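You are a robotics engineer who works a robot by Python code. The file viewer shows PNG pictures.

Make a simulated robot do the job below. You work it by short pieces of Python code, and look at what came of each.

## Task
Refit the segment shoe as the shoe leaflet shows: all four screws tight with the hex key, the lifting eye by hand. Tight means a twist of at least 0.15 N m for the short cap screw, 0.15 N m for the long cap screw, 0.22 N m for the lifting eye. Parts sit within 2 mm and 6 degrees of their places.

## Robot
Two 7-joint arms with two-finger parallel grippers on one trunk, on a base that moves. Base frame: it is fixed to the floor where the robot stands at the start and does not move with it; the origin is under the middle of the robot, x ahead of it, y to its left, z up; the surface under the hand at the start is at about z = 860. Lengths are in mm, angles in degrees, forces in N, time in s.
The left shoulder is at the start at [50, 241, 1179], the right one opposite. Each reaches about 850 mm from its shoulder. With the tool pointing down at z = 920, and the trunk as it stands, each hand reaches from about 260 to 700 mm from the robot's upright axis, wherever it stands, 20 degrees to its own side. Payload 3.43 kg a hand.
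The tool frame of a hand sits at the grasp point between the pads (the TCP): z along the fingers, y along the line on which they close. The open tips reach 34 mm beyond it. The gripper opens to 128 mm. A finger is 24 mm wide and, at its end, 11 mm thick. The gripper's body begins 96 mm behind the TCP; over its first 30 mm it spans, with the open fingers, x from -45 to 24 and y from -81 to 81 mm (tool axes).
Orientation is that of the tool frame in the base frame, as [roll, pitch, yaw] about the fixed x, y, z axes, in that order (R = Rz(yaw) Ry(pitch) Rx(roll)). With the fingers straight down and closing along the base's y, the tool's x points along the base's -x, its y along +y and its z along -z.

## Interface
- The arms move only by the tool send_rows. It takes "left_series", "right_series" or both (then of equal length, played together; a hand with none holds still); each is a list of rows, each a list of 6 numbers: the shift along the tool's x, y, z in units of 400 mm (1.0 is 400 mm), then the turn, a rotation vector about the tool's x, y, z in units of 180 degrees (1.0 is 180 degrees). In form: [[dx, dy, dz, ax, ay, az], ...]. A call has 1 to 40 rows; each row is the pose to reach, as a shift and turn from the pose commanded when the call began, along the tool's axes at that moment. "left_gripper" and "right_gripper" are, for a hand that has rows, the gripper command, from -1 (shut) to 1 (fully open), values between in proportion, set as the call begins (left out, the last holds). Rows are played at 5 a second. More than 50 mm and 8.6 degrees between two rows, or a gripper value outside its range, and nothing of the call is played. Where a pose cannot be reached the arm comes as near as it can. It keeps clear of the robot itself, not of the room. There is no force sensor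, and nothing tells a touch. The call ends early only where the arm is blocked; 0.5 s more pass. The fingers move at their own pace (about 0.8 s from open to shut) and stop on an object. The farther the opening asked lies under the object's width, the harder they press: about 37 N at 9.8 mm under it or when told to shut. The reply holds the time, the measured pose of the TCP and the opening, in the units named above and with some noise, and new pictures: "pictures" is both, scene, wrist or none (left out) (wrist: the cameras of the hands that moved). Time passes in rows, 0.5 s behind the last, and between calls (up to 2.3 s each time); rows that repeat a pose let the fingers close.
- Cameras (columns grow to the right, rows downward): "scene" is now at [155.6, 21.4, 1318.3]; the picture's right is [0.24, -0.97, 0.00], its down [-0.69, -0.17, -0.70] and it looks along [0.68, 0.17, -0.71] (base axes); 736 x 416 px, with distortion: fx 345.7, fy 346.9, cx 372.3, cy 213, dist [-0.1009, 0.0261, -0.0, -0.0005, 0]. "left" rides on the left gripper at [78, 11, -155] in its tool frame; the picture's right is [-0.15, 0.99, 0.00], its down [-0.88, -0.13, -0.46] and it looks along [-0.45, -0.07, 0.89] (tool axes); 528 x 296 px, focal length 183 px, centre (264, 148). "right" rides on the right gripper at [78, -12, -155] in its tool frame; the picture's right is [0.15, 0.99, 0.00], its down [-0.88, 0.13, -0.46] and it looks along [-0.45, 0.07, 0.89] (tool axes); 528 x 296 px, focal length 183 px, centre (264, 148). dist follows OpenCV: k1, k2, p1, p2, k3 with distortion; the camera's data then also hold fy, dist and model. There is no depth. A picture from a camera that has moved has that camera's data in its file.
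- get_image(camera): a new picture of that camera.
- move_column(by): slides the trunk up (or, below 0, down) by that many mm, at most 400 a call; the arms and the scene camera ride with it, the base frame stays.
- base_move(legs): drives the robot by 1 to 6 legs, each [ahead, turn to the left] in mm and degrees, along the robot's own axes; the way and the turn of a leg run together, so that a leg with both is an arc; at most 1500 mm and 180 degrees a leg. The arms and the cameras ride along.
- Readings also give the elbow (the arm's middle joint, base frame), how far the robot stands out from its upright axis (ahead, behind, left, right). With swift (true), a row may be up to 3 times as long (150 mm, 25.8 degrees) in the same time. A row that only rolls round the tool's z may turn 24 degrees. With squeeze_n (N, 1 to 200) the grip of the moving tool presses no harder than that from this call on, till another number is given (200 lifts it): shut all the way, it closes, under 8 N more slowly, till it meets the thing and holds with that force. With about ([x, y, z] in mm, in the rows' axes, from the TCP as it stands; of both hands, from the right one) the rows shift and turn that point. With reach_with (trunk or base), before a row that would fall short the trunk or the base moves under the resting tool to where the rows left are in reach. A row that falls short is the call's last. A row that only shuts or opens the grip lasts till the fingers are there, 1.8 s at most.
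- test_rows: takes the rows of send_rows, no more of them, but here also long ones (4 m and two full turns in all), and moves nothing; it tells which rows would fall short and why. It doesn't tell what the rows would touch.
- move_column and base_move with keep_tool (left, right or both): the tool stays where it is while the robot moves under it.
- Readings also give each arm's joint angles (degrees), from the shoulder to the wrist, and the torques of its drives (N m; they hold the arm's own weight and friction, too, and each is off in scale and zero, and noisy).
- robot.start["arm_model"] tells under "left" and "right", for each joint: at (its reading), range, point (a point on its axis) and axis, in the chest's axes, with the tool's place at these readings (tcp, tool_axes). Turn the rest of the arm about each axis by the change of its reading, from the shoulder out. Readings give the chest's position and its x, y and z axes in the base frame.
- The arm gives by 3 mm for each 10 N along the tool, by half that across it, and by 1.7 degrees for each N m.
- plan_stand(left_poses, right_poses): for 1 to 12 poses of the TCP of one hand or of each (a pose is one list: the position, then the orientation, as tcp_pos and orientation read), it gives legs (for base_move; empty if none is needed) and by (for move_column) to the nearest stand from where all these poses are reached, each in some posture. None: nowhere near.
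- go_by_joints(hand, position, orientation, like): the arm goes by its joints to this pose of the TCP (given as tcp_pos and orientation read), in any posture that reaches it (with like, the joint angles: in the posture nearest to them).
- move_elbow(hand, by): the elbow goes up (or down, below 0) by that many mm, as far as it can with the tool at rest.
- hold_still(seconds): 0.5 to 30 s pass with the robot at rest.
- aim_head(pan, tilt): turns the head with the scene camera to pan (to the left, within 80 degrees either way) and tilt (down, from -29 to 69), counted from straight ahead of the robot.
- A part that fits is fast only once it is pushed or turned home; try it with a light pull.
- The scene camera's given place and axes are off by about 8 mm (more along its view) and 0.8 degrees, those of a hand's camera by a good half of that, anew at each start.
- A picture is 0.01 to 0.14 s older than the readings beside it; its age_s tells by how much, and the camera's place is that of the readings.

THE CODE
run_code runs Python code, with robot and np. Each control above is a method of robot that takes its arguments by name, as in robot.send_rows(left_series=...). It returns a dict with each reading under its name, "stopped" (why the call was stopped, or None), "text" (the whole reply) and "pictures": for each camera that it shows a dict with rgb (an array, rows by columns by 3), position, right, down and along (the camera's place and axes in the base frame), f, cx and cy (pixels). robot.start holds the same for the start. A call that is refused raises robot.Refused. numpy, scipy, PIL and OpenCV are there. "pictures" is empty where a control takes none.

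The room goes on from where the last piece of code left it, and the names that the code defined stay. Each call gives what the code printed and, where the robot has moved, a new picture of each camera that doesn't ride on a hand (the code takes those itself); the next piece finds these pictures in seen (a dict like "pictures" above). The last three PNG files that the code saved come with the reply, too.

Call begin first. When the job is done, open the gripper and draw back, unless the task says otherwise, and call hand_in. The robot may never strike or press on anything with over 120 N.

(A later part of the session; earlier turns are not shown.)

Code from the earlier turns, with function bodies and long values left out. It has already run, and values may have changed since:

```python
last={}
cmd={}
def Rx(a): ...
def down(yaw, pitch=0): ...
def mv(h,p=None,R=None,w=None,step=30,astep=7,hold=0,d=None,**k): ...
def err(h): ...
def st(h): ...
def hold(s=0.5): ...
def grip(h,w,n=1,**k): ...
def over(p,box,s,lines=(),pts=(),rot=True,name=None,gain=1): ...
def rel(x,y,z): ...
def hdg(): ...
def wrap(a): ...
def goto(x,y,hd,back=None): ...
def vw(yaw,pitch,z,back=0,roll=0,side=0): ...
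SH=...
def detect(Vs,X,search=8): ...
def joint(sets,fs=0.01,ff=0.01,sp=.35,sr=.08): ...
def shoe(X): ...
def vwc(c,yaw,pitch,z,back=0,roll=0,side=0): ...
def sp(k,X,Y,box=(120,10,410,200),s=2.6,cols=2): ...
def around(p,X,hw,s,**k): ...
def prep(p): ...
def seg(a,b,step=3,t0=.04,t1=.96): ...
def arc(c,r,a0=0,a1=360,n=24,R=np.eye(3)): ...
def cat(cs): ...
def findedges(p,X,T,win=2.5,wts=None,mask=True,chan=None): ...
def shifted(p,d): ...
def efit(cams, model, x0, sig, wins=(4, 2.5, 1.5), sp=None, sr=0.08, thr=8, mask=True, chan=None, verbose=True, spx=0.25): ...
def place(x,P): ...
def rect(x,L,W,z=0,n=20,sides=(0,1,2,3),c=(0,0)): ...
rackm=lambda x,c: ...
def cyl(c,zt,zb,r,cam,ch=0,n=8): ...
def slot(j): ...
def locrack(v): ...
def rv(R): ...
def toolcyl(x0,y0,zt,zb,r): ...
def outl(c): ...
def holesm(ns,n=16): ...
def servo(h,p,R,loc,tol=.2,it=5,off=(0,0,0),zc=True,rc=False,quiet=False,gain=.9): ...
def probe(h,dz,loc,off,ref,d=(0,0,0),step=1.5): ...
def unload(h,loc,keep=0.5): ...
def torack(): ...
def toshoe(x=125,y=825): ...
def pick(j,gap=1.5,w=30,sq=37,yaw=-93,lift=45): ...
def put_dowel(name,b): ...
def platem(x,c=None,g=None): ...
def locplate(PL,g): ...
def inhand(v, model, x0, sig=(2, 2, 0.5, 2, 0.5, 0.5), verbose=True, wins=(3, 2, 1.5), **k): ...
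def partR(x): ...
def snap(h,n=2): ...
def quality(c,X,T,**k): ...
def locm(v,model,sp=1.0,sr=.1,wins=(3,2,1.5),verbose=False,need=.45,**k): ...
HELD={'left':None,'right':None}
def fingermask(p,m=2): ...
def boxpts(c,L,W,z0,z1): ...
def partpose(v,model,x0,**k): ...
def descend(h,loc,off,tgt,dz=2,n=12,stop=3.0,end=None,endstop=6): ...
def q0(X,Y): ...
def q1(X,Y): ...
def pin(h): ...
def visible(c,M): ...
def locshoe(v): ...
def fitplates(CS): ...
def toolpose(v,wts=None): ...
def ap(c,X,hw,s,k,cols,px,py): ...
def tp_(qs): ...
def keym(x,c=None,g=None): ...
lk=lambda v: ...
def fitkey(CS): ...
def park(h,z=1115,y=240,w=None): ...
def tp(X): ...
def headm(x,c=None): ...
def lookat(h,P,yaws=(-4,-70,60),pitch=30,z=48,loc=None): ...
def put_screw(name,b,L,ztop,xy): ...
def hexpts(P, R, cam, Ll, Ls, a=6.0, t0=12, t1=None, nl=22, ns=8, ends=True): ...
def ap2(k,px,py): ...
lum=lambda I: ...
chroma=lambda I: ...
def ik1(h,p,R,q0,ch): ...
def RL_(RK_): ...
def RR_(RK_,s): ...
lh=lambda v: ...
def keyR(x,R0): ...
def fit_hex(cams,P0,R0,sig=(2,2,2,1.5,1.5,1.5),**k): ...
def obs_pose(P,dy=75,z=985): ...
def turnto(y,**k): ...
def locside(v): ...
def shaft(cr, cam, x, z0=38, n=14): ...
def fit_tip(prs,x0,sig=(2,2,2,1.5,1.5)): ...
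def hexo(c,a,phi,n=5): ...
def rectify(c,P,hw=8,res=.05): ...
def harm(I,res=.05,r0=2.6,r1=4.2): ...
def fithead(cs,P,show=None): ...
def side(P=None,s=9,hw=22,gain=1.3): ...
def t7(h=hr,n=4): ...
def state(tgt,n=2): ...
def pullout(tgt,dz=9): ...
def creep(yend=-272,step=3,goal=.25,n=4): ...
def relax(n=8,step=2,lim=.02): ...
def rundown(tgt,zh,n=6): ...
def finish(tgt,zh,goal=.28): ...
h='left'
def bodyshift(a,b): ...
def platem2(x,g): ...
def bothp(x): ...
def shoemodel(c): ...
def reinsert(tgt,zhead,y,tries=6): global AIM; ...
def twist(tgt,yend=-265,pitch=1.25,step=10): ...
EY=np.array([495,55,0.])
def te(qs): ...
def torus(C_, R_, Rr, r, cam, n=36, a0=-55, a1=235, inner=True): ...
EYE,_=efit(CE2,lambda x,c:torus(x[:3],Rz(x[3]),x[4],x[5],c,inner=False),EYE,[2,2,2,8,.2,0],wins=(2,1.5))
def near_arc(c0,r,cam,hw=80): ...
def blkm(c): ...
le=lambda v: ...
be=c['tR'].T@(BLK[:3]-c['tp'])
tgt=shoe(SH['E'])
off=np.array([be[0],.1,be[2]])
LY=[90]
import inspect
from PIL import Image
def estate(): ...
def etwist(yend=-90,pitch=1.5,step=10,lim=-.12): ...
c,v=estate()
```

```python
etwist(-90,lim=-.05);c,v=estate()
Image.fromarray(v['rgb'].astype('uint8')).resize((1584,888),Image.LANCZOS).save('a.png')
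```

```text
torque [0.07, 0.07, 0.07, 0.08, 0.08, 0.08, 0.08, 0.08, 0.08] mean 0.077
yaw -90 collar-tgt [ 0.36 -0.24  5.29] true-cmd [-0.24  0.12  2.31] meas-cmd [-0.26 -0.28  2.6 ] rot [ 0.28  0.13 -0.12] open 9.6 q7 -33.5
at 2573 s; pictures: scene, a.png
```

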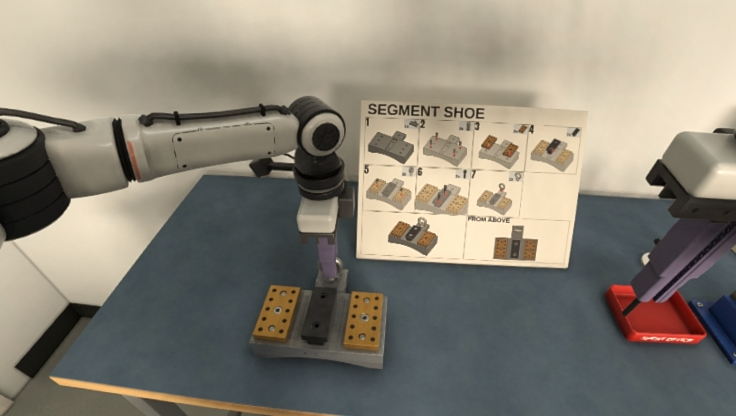

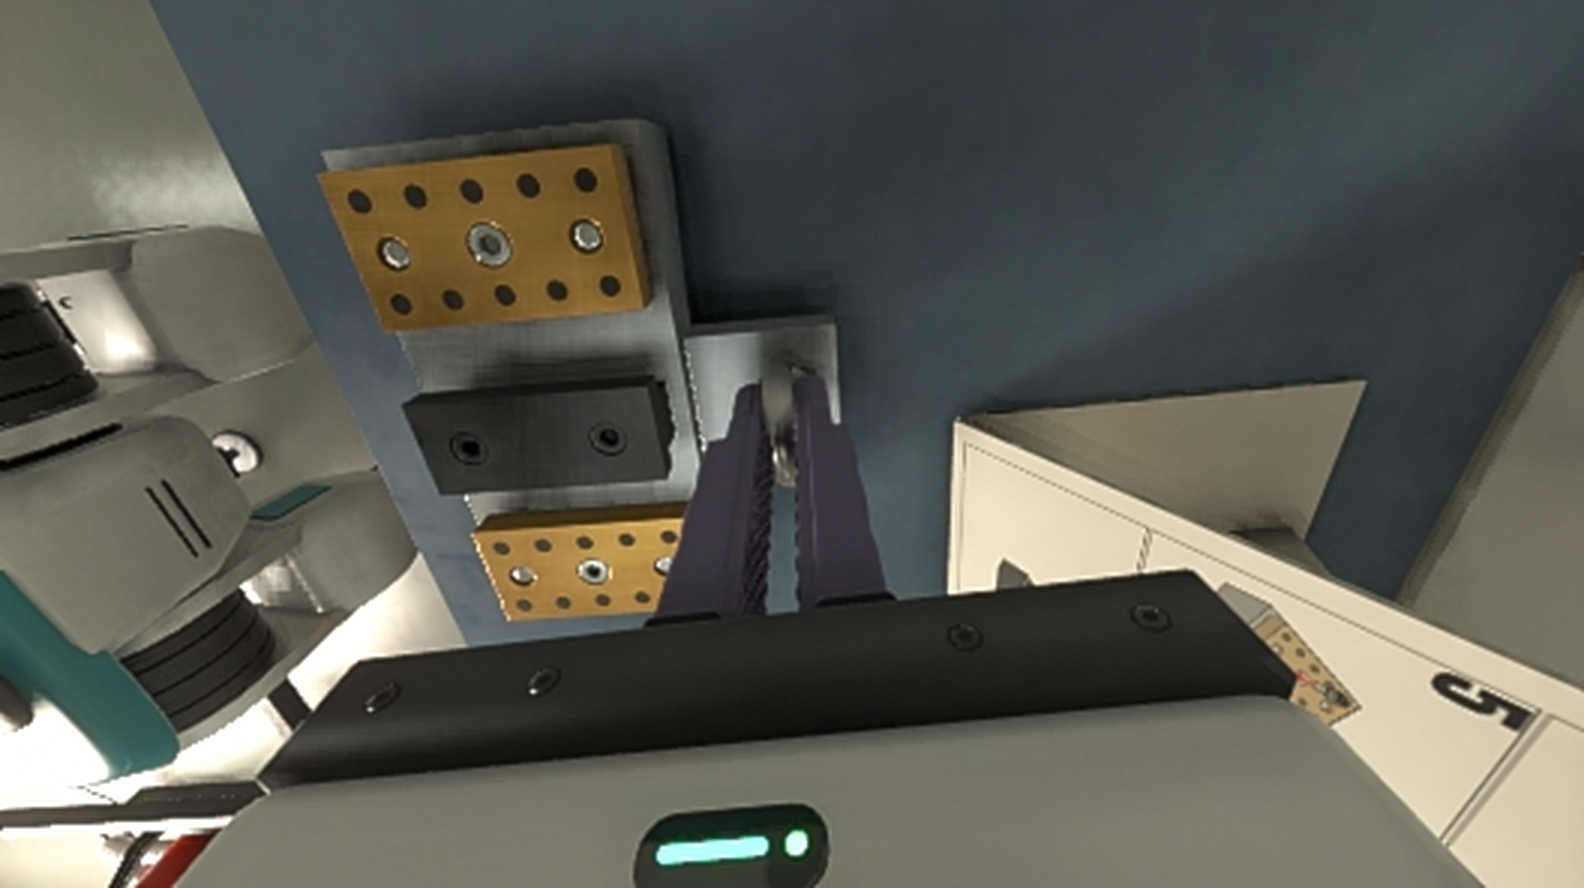

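```python
mv(h,d=[0,0,2.3],step=3,hold=1);c,v=estate()
ZG=c['tp'][2];print(ZG)
grip(h,52);hold(.5);mv(h,d=[0,0,3],step=3,hold=1);c,v=estate()
Image.fromarray(v['rgb'].astype('uint8')).resize((1584,888),Image.LANCZOS).save('a.png')
```

```text
yaw -90 collar-tgt [ 0.34 -0.21  5.25] true-cmd [-0.23  0.15 -0.03] meas-cmd [-0.26 -0.28  0.3 ] rot [ 0.28  0.16 -0.11] open 9.6 q7 -33.4
946.4696119798396
yaw -90 collar-tgt [ 0.13 -0.73  9.33] true-cmd [-0.56 -0.16  1.06] meas-cmd [-0.56  0.42  0.9 ] rot [ 0.02  0.02 -0.11] open 51.6 q7 -33.3
at 2577 s; pictures: scene, a.png
```

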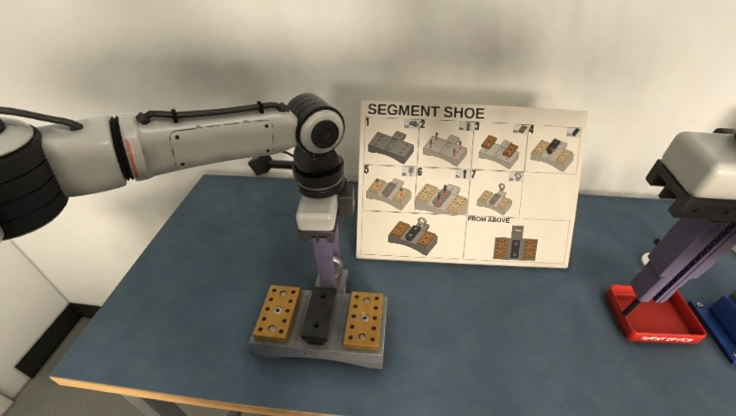

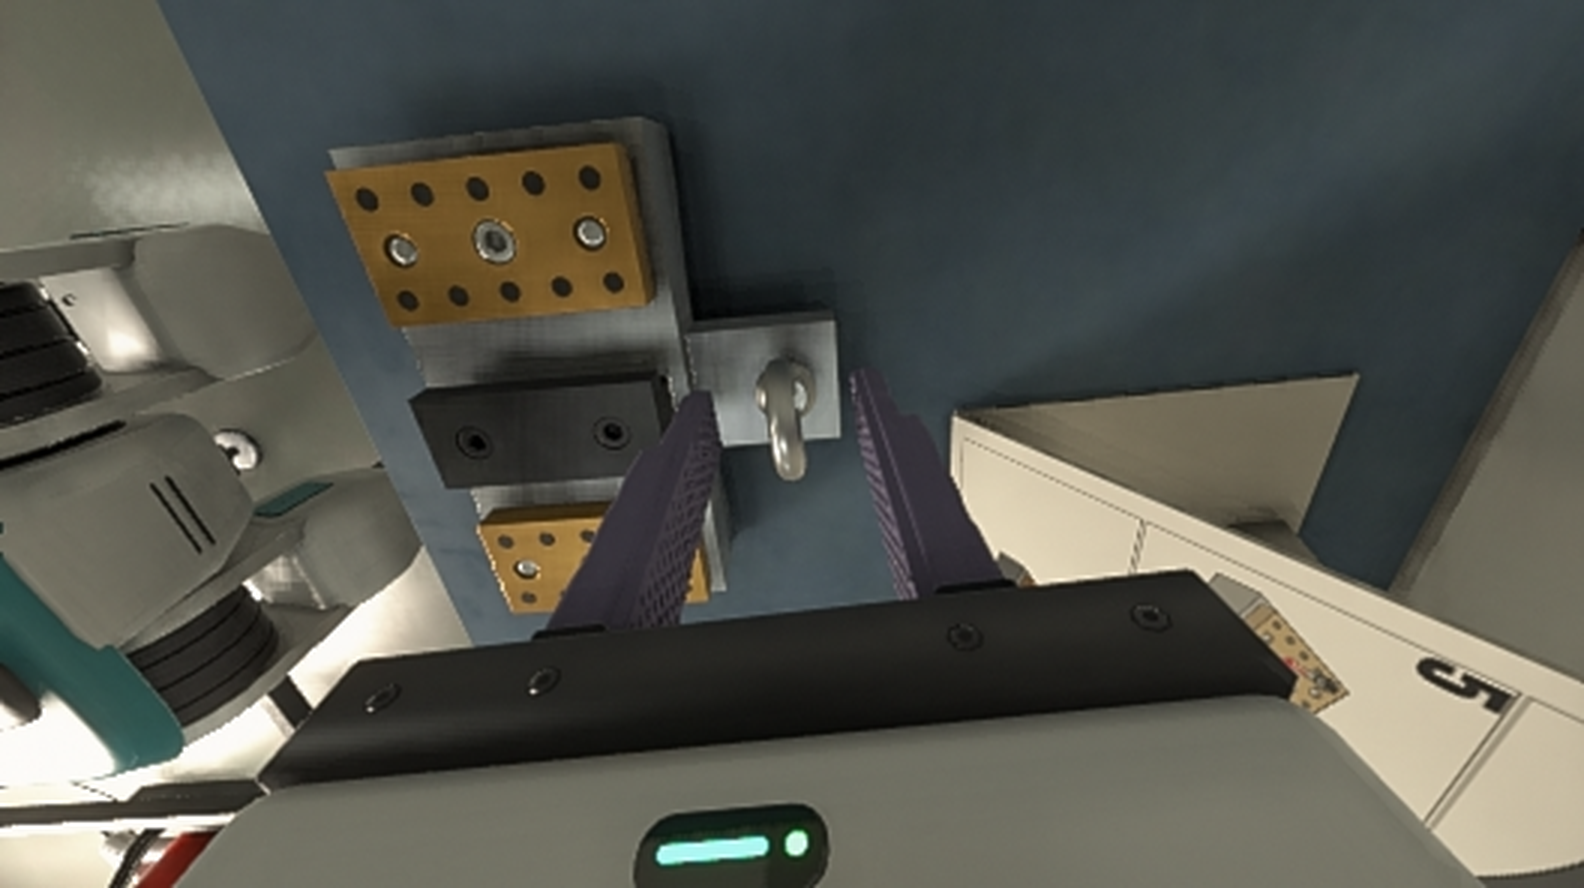

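```python
def eturn(y,astep=15):
    n=int(np.ceil(abs(y-LY[0])/120));p=cmd['left'][0].copy()
    for i in range(1,n+1): mv('left',p,down(LY[0]+(y-LY[0])*i/n),astep=astep)
    LY[0]=y
eturn(0);c,v0=estate()
eturn(90);c,v=estate()
a=around(v0,tgt+[0,0,25],50,8);b=around(v,tgt+[0,0,25],50,8)
im=Image.new('RGB',(1600,800));im.paste(a,(0,0));im.paste(b,(800,0));im.save('a.png')
```

```text
yaw 0 collar-tgt [-0.04 -0.17  9.08] true-cmd [-0.54  0.49  0.8 ] meas-cmd [-0.56  0.62  0.8 ] rot [-0.13  0.05 -0.04] open 51.6 q7 56.7
yaw 90 collar-tgt [-0.29  0.13  9.42] true-cmd [-0.61  0.89  1.14] meas-cmd [-0.36  0.62  1.1 ] rot [-0.05  0.22 -0.05] open 51.6 q7 146.5
at 2581 s; pictures: scene, a.png
```

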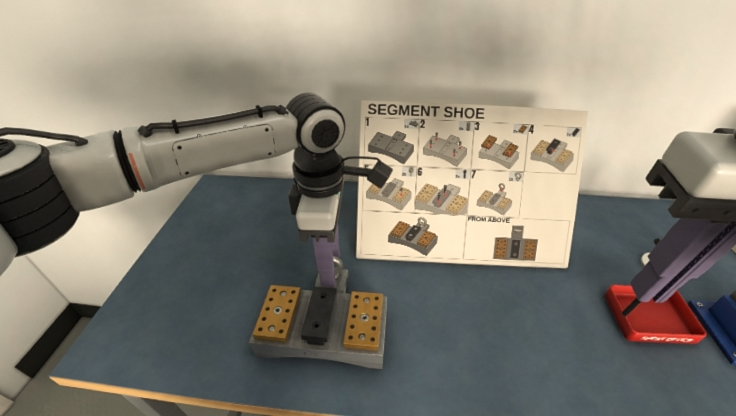

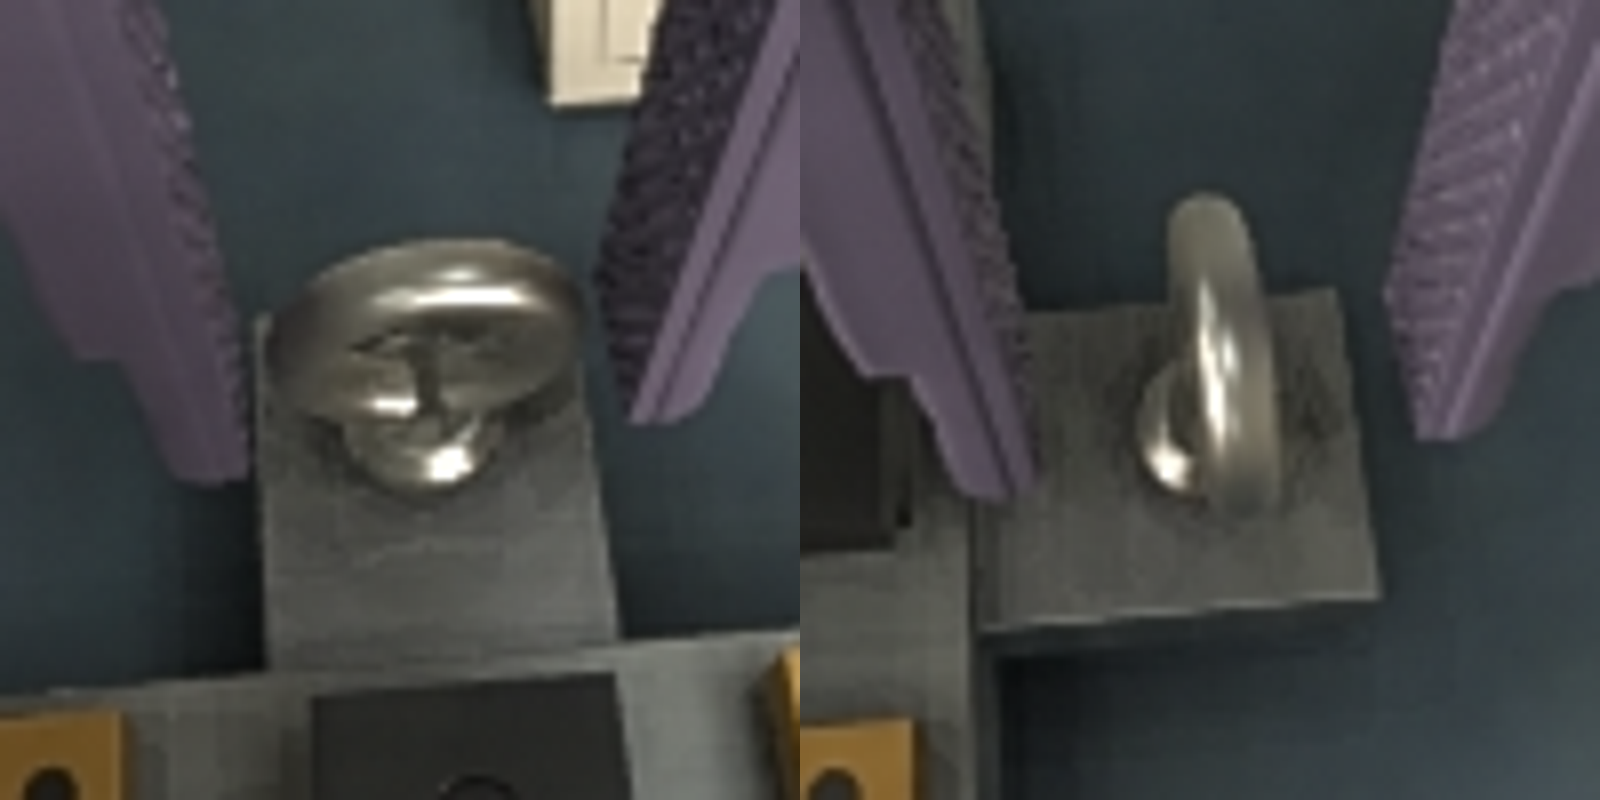

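```python
EH=[5.27]
def egrab():
    c=servo('left',tgt+[0,0,EH[0]+.5],down(LY[0]),locshoe,off=off,tol=.4,it=3,quiet=True)
    grip('left',20);grip('left',0,squeeze_n=37);hold(.5)
    c,v=estate();assert 8.5<last['left_opening']<11
    b=(c['tp']-cmd['left'][0])[2]
    mv('left',d=[0,0,-1.5],step=3,hold=1);c,v=estate()
    return c['tp'][2],b
z0,b=egrab()
r=etwist(-90,lim=-.05);c,v=estate();EH[0]+=c['tp'][2]-z0;print('eye height',EH,r)
```

```text
yaw 90 collar-tgt [-0.1   0.08  5.25] true-cmd [-0.57  0.99  0.3 ] meas-cmd [-0.49  0.65  0.63] rot [-0.09  0.32 -0.05] open 9.8 q7 146.5
yaw 90 collar-tgt [-0.11  0.09  5.23] true-cmd [-0.59  1.01  1.79] meas-cmd [-0.49  0.65  2.13] rot [-0.11  0.31 -0.04] open 9.8 q7 146.4
torque [0.07, 0.08, 0.08, 0.06, 0.11, 0.09, 0.08, 0.06, 0.08, 0.09, 0.06, 0.09, 0.06, 0.07, 0.08, 0.1, 0.07, 0.09] mean 0.079
yaw -90 collar-tgt [ 0.37 -0.06  4.56] true-cmd [-0.46  0.41  1.86] meas-cmd [-1.49  0.65  1.68] rot [ 0.3   0.13 -0.07] open 9.8 q7 -33.5
eye height [np.float64(4.59289395130806)] False
at 2600 s; pictures: scene
```

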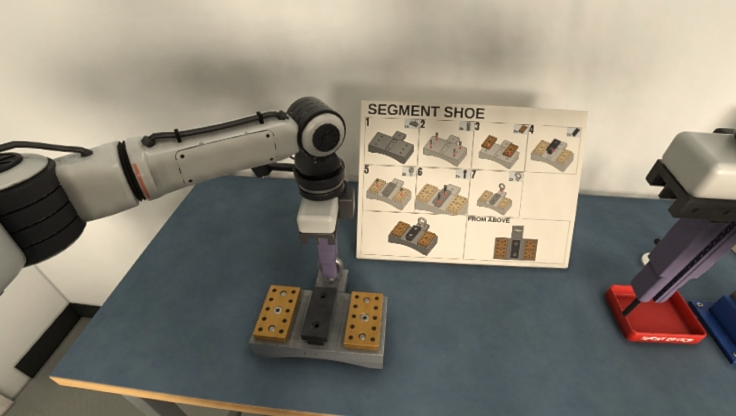

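```python
def erelease():
    hold(.5);c=locshoe(snap('left'));dz=(c['tp']-cmd['left'][0])[2]-.3
    if dz>0: mv('left',d=[0,0,dz],step=3,hold=1)
    grip('left',52);hold(.5);mv('left',d=[0,0,3],step=3,hold=1)
def ecycle():
    erelease()
    c=servo('left',tgt+[0,0,EH[0]+4],down(LY[0]),locshoe,off=off,tol=.8,it=2,quiet=True)
    eturn(90)
    z0,b=egrab()
    r=etwist(-90,lim=-.05);c,v=estate();EH[0]+=c['tp'][2]-z0;print('eye height',EH,r,'elbow',last['left_elbow'],last['left_joint angles']);return r
for i in range(2):
    if ecycle(): break
```

```text
yaw 90 collar-tgt [-0.15  0.02  5.38] true-cmd [-0.78  0.94  1.29] meas-cmd [-1.01  0.52  0.09] rot [-0.    0.27  0.05] open 10.0 q7 146.1
yaw 90 collar-tgt [-0.16  0.01  5.4 ] true-cmd [-0.79  0.93  2.8 ] meas-cmd [-1.01  0.52  1.59] rot [0.   0.26 0.06] open 10.0 q7 146.1
torque [0.08, 0.07, 0.09, 0.07, 0.06, 0.08, 0.09, 0.04, 0.1, 0.08, 0.08, 0.07, 0.09, 0.1, 0.07, 0.06, 0.11, 0.06] mean 0.078
yaw -90 collar-tgt [0.4  0.02 4.86] true-cmd [-0.57  0.69  3.02] meas-cmd [-0.71  0.62  3.54] rot [ 0.14  0.1  -0.17] open 10.0 q7 -33.7
eye height [np.float64(4.055769124499438)] False elbow [508.1, 1058.5, 1198.0] [83.8, 22.3, -88.8, 75.4, 84.8, -87.5, -33.7]
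yaw 90 collar-tgt [-0.08 -0.2   4.25] true-cmd [-0.63  0.86  1.99] meas-cmd [-0.53  0.2   1.22] rot [ 0.04  0.27 -0.01] open 9.5 q7 146.1
yaw 90 collar-tgt [-0.08 -0.2   4.22] true-cmd [-0.64  0.88  3.46] meas-cmd [-0.53  0.2   2.72] rot [ 0.02  0.26 -0.01] open 9.5 q7 146.1
torque [0.07, 0.07, 0.1, 0.1, 0.11, 0.06, 0.09, 0.07, 0.07, 0.09, 0.08, 0.14, 0.09, 0.05, 0.05, 0.09, 0.16, 0.06] mean 0.086
yaw -90 collar-tgt [0.4  0.24 3.71] true-cmd [-0.51  1.09  3.7 ] meas-cmd [-0.33  1.7   4.07] rot [ 0.14  0.08 -0.09] open 9.5 q7 -33.4
eye height [np.float64(3.5402541142490414)] False elbow [508.3, 1062.1, 1196.1] [85.7, 22.4, -90.1, 75.7, 86.6, -87.2, -33.4]
at 2654 s; pictures: scene
```

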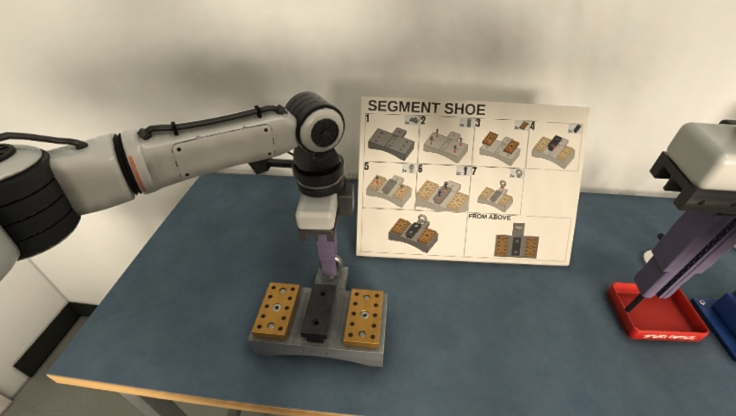

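```python
def erelease():
    mv('left',d=[0,0,1.6],step=3,hold=1)
    grip('left',52);hold(.5);mv('left',d=[0,0,3],step=3,hold=1)
for i in range(3):
    if ecycle(): break
hold(.5);v=snap('left');around(v,tgt+[0,0,25],50,8,name='a.png')
```

```text
yaw 90 collar-tgt [-0.06 -0.26  4.33] true-cmd [-0.88  0.85  2.95] meas-cmd [-0.75  1.21  4.2 ] rot [-0.14  0.21 -0.07] open 9.5 q7 146.3
yaw 90 collar-tgt [-0.06 -0.25  4.32] true-cmd [-0.88  0.86  4.45] meas-cmd [-0.85  1.21  5.7 ] rot [-0.13  0.22 -0.05] open 9.5 q7 146.3
torque [0.07, 0.06, 0.07, 0.08, 0.05, 0.08, 0.05, 0.07, 0.06, 0.07, 0.06, 0.07, 0.07, 0.08, 0.06, 0.07, 0.08, 0.1] mean 0.069
yaw -90 collar-tgt [0.34 0.29 3.83] true-cmd [-0.75  0.85  4.71] meas-cmd [-1.45  2.81  5.55] rot [ 0.38  0.13 -0.12] open 9.5 q7 -33.4
eye height [np.float64(3.0503724321861405)] False elbow [510.2, 1057.3, 1195.5] [85.8, 22.3, -90.1, 75.6, 86.6, -87.6, -33.4]
yaw 90 collar-tgt [-0.03 -0.02  3.31] true-cmd [-0.66  0.88  3.73] meas-cmd [-1.25  0.38  3.1 ] rot [-0.03  0.2   0.26] open 9.7 q7 146.8
yaw 90 collar-tgt [-0.04 -0.02  3.29] true-cmd [-0.68  0.89  5.21] meas-cmd [-1.25  0.38  4.6 ] rot [-0.04  0.19  0.26] open 9.7 q7 146.8
torque [0.05, 0.08, 0.07, 0.06, 0.09, 0.06, 0.09, 0.11, 0.06, 0.09, 0.06, 0.15, 0.07, 0.06, 0.07, 0.08, 0.09, 0.06] mean 0.078
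yaw -90 collar-tgt [0.29 0.1  2.54] true-cmd [-0.61  0.63  5.21] meas-cmd [0.25 2.78 5.85] rot [0.26 0.11 0.03] open 9.7 q7 -33.2
eye height [np.float64(2.2975030741901215)] False elbow [509.9, 1062.9, 1191.5] [87.5, 22.5, -90.2, 75.9, 88.0, -88.3, -33.2]
yaw 90 collar-tgt [-0.07  0.24  2.92] true-cmd [-0.93  1.05  4.83] meas-cmd [-2.    0.11  4.59] rot [-0.13  0.22  0.1 ] open 9.6 q7 146.8
yaw 90 collar-tgt [-0.07  0.25  2.89] true-cmd [-0.94  1.04  6.31] meas-cmd [-2.    0.11  6.09] rot [-0.11  0.22  0.09] open 9.6 q7 146.7
torque [0.08, 0.07, 0.13, 0.1, 0.06, 0.07, 0.06, 0.08, 0.08, 0.08, 0.08, 0.06, 0.06, 0.06, 0.07, 0.09, 0.08, 0.07] mean 0.077
yaw -90 collar-tgt [ 0.24 -0.42  2.04] true-cmd [-0.88 -0.07  6.2 ] meas-cmd [-1.8  -0.09  5.14] rot [ 0.27  0.15 -0.02] open 9.6 q7 -33.1
eye height [np.float64(1.4438927571759628)] False elbow [509.2, 1062.0, 1187.3] [89.2, 22.4, -91.2, 76.0, 89.6, -88.4, -33.1]
at 2735 s; pictures: scene, a.png
```

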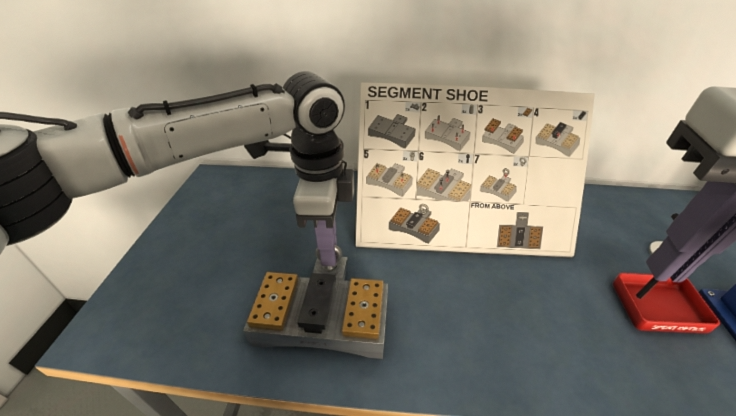

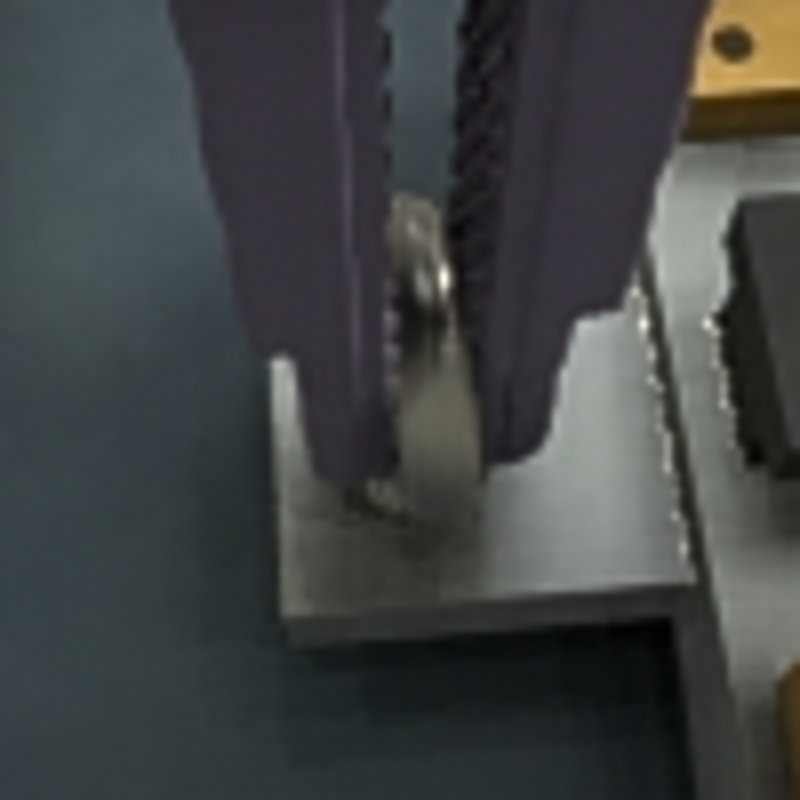

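```python
print(last['right_tcp_pos'],last['trunk travel left (down, up)'])
r=ecycle()
print(last['right_tcp_pos'],last['trunk travel left (down, up)'])
```

```text
[511.7, 458.1, 1125.3] [-364.0, 37.0]
yaw 90 collar-tgt [-0.11 -0.01  1.82] true-cmd [-1.63  1.28  5.39] meas-cmd [-1.35  0.29  4.05] rot [-0.13  0.33  0.18] open 9.7 q7 146.7
yaw 90 collar-tgt [-0.09 -0.04  1.87] true-cmd [-1.68  1.22  6.95] meas-cmd [-1.35  0.29  5.55] rot [-0.1   0.24  0.16] open 9.7 q7 146.7
torque [0.09, 0.08, 0.09, 0.09, 0.06, 0.09, 0.08, 0.12, 0.11, 0.08, 0.09, 0.07, 0.07, 0.08, 0.07, -0.05, -0.22]
yaw -80 collar-tgt [0.15 0.02 0.98] true-cmd [-1.62  0.8   6.76] meas-cmd [-1.65  0.79  8.46] rot [0.31 0.25 0.58] open 9.7 q7 -22.7
eye height [np.float64(0.5521802056489555)] True elbow [510.6, 1060.8, 1192.1] [88.1, 22.3, -91.1, 75.7, 88.8, -87.9, -22.7]
[512.0, 456.7, 1124.8] [-374.0, 27.0]
at 2764 s; pictures: scene
```

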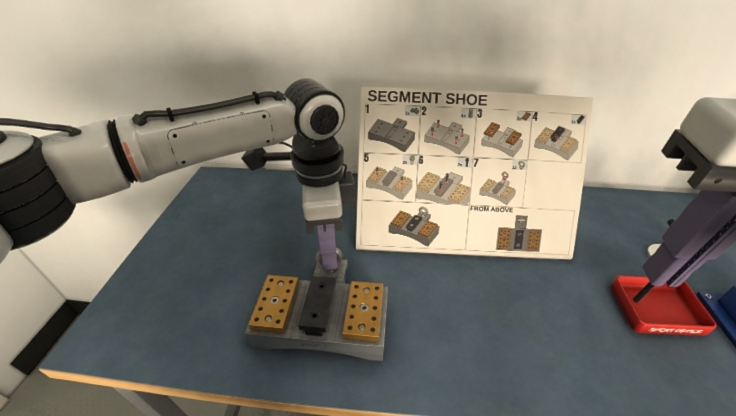

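```python
print('t7',t7('left',8));c,v=estate()
around(v,tgt+[0,0,25],50,8,name='a.png')
for k in range(2):
    LY[0]-=2;mv('left',None,down(LY[0]),astep=3);print(LY,'tq',last['left_joint torques'][6],'rest',t7('left',6));c,v=estate()
```

```text
t7 -0.14625000000000002
yaw -80 collar-tgt [ 0.13 -0.03  0.93] true-cmd [-1.64  0.78  6.71] meas-cmd [-1.65  0.79  8.46] rot [0.28 0.26 0.51] open 9.7 q7 -22.8
[-82] tq -0.24 rest -0.19500000000000003
yaw -82 collar-tgt [ 0.27 -0.09  1.24] true-cmd [-1.58  0.69  7.03] meas-cmd [-1.55  0.79  8.46] rot [0.32 0.15 0.58] open 9.7 q7 -24.7
[-84] tq -0.27 rest -0.22166666666666665
yaw -84 collar-tgt [ 0.32 -0.01  1.18] true-cmd [-1.5   0.79  6.96] meas-cmd [-1.55  0.79  8.46] rot [0.29 0.21 0.81] open 9.7 q7 -26.5
at 2776 s; pictures: scene, a.png
```

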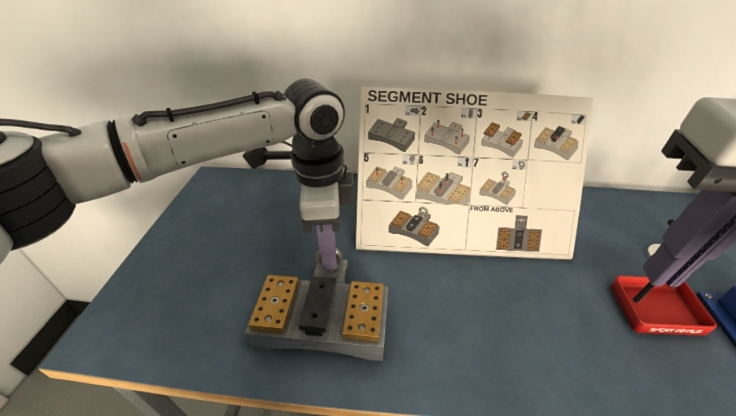

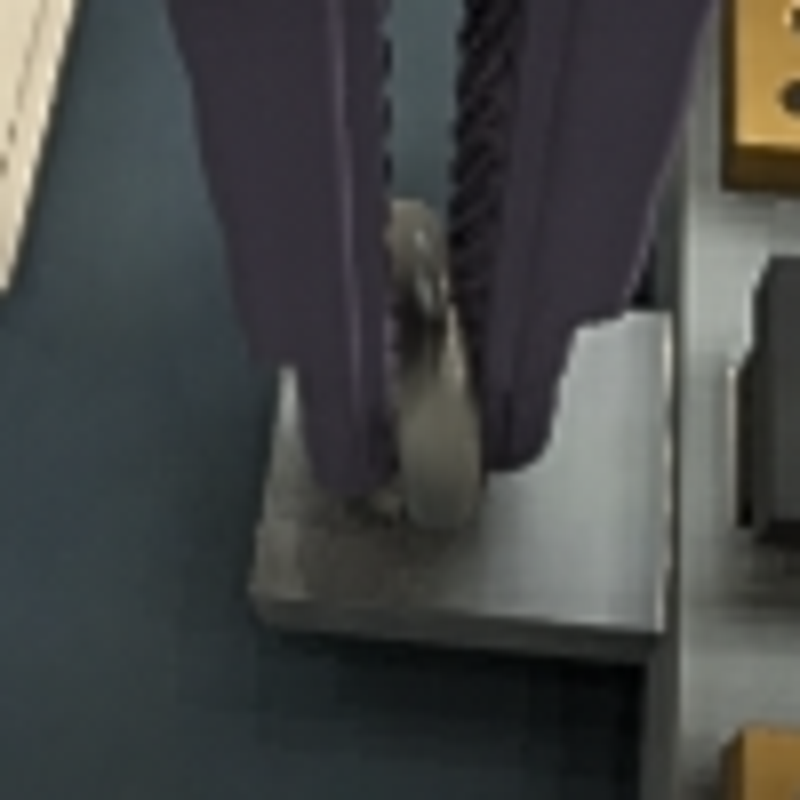

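```python
for k in range(4):
    LY[0]-=2;mv('left',None,down(LY[0]),astep=3);tq=last['left_joint torques'][6];rest=t7('left',6);print(LY,'tq',tq,'rest',rest);c,v=estate()
    if rest<-.34 or rv(c['tR']@cmd['left'][1].T)[2]>1.6 or last['left_opening']>10.6: break
around(v,tgt+[0,0,25],50,8,name='a.png')
```

```text
[-86] tq -0.27 rest -0.24666666666666667
yaw -86 collar-tgt [0.32 0.03 1.28] true-cmd [-1.52  0.97  7.06] meas-cmd [-1.55  0.79  8.46] rot [0.14 0.18 0.69] open 9.7 q7 -28.7
[-88] tq -0.27 rest -0.24333333333333332
yaw -88 collar-tgt [ 0.26 -0.02  1.06] true-cmd [-1.53  0.87  6.85] meas-cmd [-1.55  0.79  8.46] rot [0.21 0.24 0.89] open 9.7 q7 -30.4
[-90] tq -0.28 rest -0.24833333333333332
yaw -90 collar-tgt [0.26 0.06 1.04] true-cmd [-1.51  0.94  6.83] meas-cmd [-1.55  0.79  8.46] rot [0.22 0.26 0.77] open 9.7 q7 -32.6
[-92] tq -0.31 rest -0.37666666666666665
yaw -92 collar-tgt [ 0.23 -0.12  0.99] true-cmd [-1.54  0.72  6.77] meas-cmd [-1.55  0.79  8.46] rot [0.27 0.27 1.2 ] open 9.7 q7 -34.1
at 2792 s; pictures: scene, a.png
```

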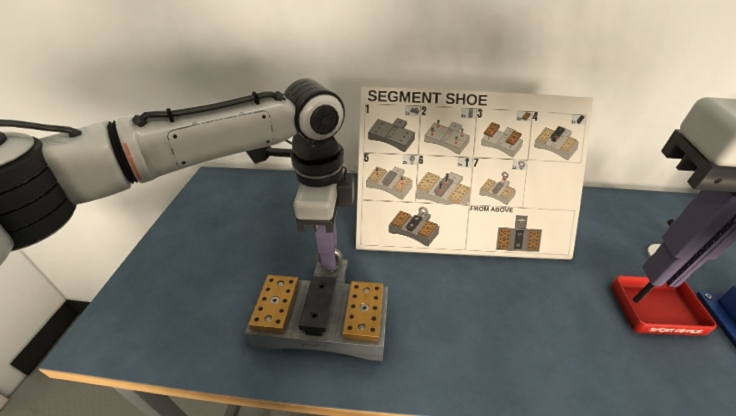

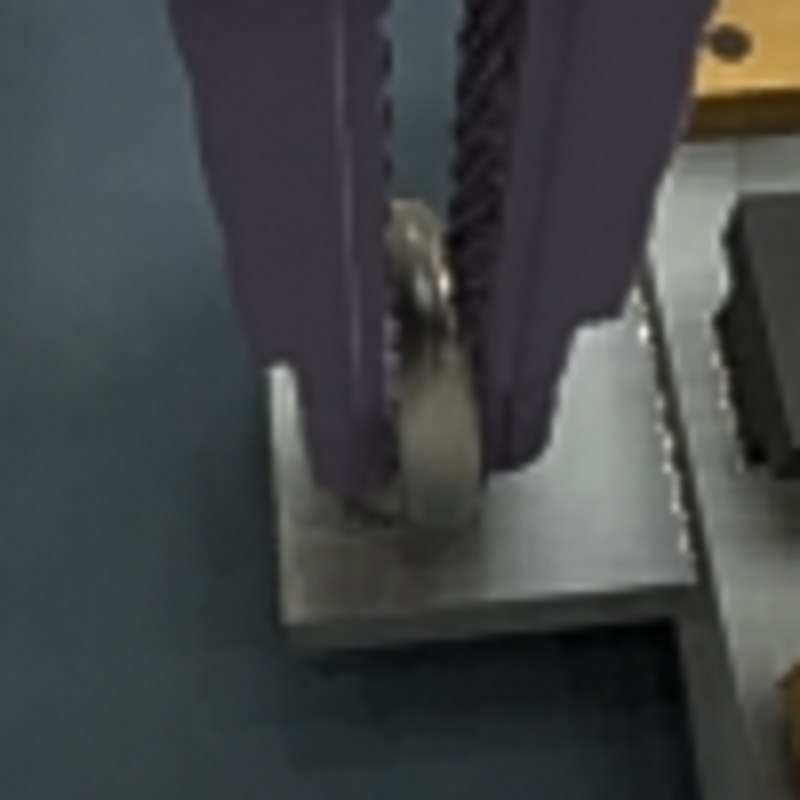

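```python
erelease();HELD['left']=None
hold(.5);vA=snap('left');print('t7 free',t7('left',6))
mv('left',d=[0,0,55],step=15);pin('left')
eturn(0);hold(.5);vB=snap('left')
a=around(vA,tgt+[0,0,25],50,8);b=around(vB,tgt+[0,0,25],50,8)
im=Image.new('RGB',(1600,800));im.paste(a,(0,0));im.paste(b,(800,0));im.save('a.png')
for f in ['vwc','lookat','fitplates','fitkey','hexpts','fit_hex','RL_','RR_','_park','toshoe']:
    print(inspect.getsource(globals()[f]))
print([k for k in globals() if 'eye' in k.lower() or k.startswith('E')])
```

```text
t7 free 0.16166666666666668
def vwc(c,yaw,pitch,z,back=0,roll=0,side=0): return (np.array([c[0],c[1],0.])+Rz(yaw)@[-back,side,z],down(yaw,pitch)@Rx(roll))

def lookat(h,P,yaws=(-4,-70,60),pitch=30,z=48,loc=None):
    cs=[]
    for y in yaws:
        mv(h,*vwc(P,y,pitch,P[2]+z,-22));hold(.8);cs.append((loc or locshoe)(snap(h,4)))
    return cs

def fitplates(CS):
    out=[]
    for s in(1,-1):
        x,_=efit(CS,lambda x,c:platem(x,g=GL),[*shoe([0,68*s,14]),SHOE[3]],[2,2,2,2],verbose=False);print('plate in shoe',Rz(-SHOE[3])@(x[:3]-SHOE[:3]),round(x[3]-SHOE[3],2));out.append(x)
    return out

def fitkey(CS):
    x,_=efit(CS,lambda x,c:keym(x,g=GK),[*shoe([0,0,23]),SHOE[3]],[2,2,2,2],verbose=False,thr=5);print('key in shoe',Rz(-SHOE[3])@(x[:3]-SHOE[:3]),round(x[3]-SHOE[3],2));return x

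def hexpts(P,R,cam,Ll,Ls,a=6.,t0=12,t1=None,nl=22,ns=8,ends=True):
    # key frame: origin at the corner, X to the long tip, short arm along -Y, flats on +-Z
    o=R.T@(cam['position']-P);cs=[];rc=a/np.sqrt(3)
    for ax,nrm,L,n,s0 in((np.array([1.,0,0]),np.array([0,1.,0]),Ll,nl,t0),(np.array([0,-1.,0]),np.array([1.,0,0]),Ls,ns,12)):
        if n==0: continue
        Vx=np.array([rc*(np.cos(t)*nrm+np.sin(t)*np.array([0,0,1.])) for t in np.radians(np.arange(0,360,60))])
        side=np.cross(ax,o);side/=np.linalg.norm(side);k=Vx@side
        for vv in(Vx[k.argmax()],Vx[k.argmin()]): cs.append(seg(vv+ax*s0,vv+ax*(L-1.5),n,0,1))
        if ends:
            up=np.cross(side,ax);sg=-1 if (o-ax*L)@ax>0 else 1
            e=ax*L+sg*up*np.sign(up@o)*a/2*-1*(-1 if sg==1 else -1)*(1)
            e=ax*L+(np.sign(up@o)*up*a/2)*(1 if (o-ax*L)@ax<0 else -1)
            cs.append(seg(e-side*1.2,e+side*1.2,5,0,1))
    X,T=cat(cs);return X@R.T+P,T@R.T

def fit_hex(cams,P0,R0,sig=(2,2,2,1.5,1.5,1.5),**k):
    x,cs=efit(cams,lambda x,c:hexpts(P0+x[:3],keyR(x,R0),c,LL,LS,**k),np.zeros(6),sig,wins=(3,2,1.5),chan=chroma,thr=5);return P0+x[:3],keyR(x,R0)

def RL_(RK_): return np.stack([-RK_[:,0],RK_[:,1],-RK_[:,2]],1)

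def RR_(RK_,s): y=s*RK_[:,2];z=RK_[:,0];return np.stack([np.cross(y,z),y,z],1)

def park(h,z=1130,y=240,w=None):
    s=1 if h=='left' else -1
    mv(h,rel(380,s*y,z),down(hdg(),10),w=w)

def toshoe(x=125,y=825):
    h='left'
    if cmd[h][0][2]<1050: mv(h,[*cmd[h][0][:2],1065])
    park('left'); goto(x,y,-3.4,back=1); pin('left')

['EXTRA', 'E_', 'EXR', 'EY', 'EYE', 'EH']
at 2803 s; pictures: scene, a.png
```

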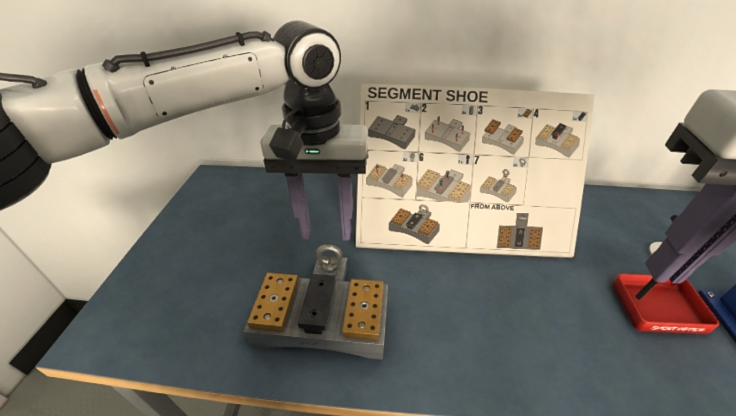

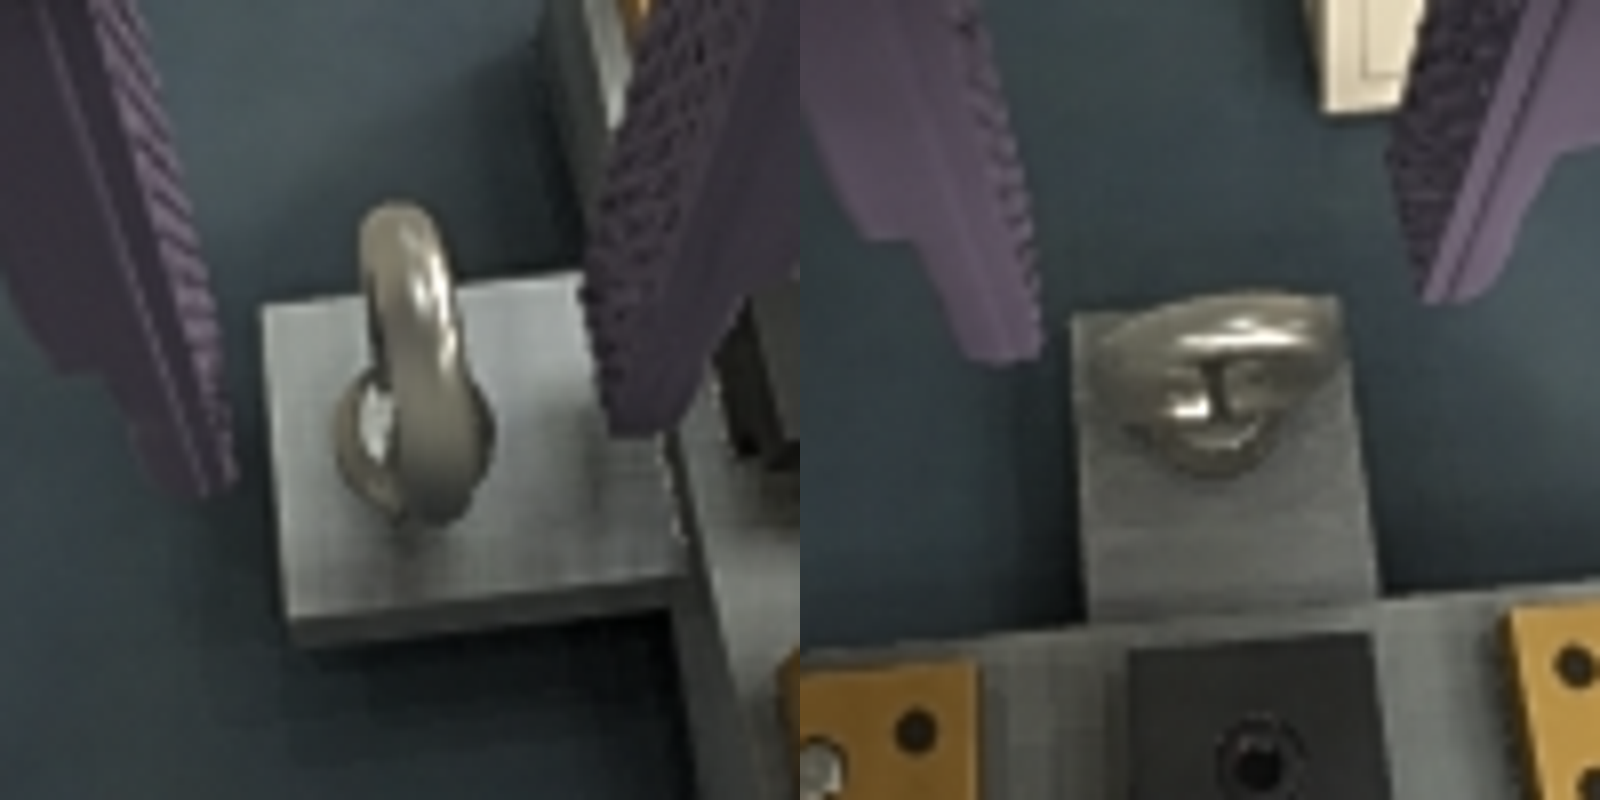

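```python
print('EY',EY,'EYE',EYE)
grip('left',100)
CS=[]
for y,pt,z,bk in((-4,35,985,5),(-60,35,985,5),(50,30,985,5)):
    mv('left',*vwc(tgt,y,pt,z,bk));hold(.8);CS.append(locshoe(snap('left',4)))
mv('left',*vwc(shoe([0,0,0]),-4,10,1000,0));hold(.8);CS.append(locshoe(snap('left',4)))
fitplates(CS);fitkey(CS)
im=Image.new('RGB',(1680,560))
for i,c in enumerate(CS[:3]): im.paste(around(c,tgt+[0,0,20],40,7),(560*i,0))
im.save('a.png')
Image.fromarray(np.asarray(CS[3]['rgb']).astype('uint8')).rotate(180).resize((1584,888),Image.LANCZOS).save('b.png')
```

```text
EY [495.  55.   0.] EYE [497.03  52.56 922.76   4.71  17.95   3.91]
plate in shoe [ 0.13 67.9  13.88] 0.06
plate in shoe [  0.47 -67.82  13.93] -0.16
key in shoe [-0.11  0.04 23.07] -0.31
at 2816 s; pictures: scene, a.png, b.png
```

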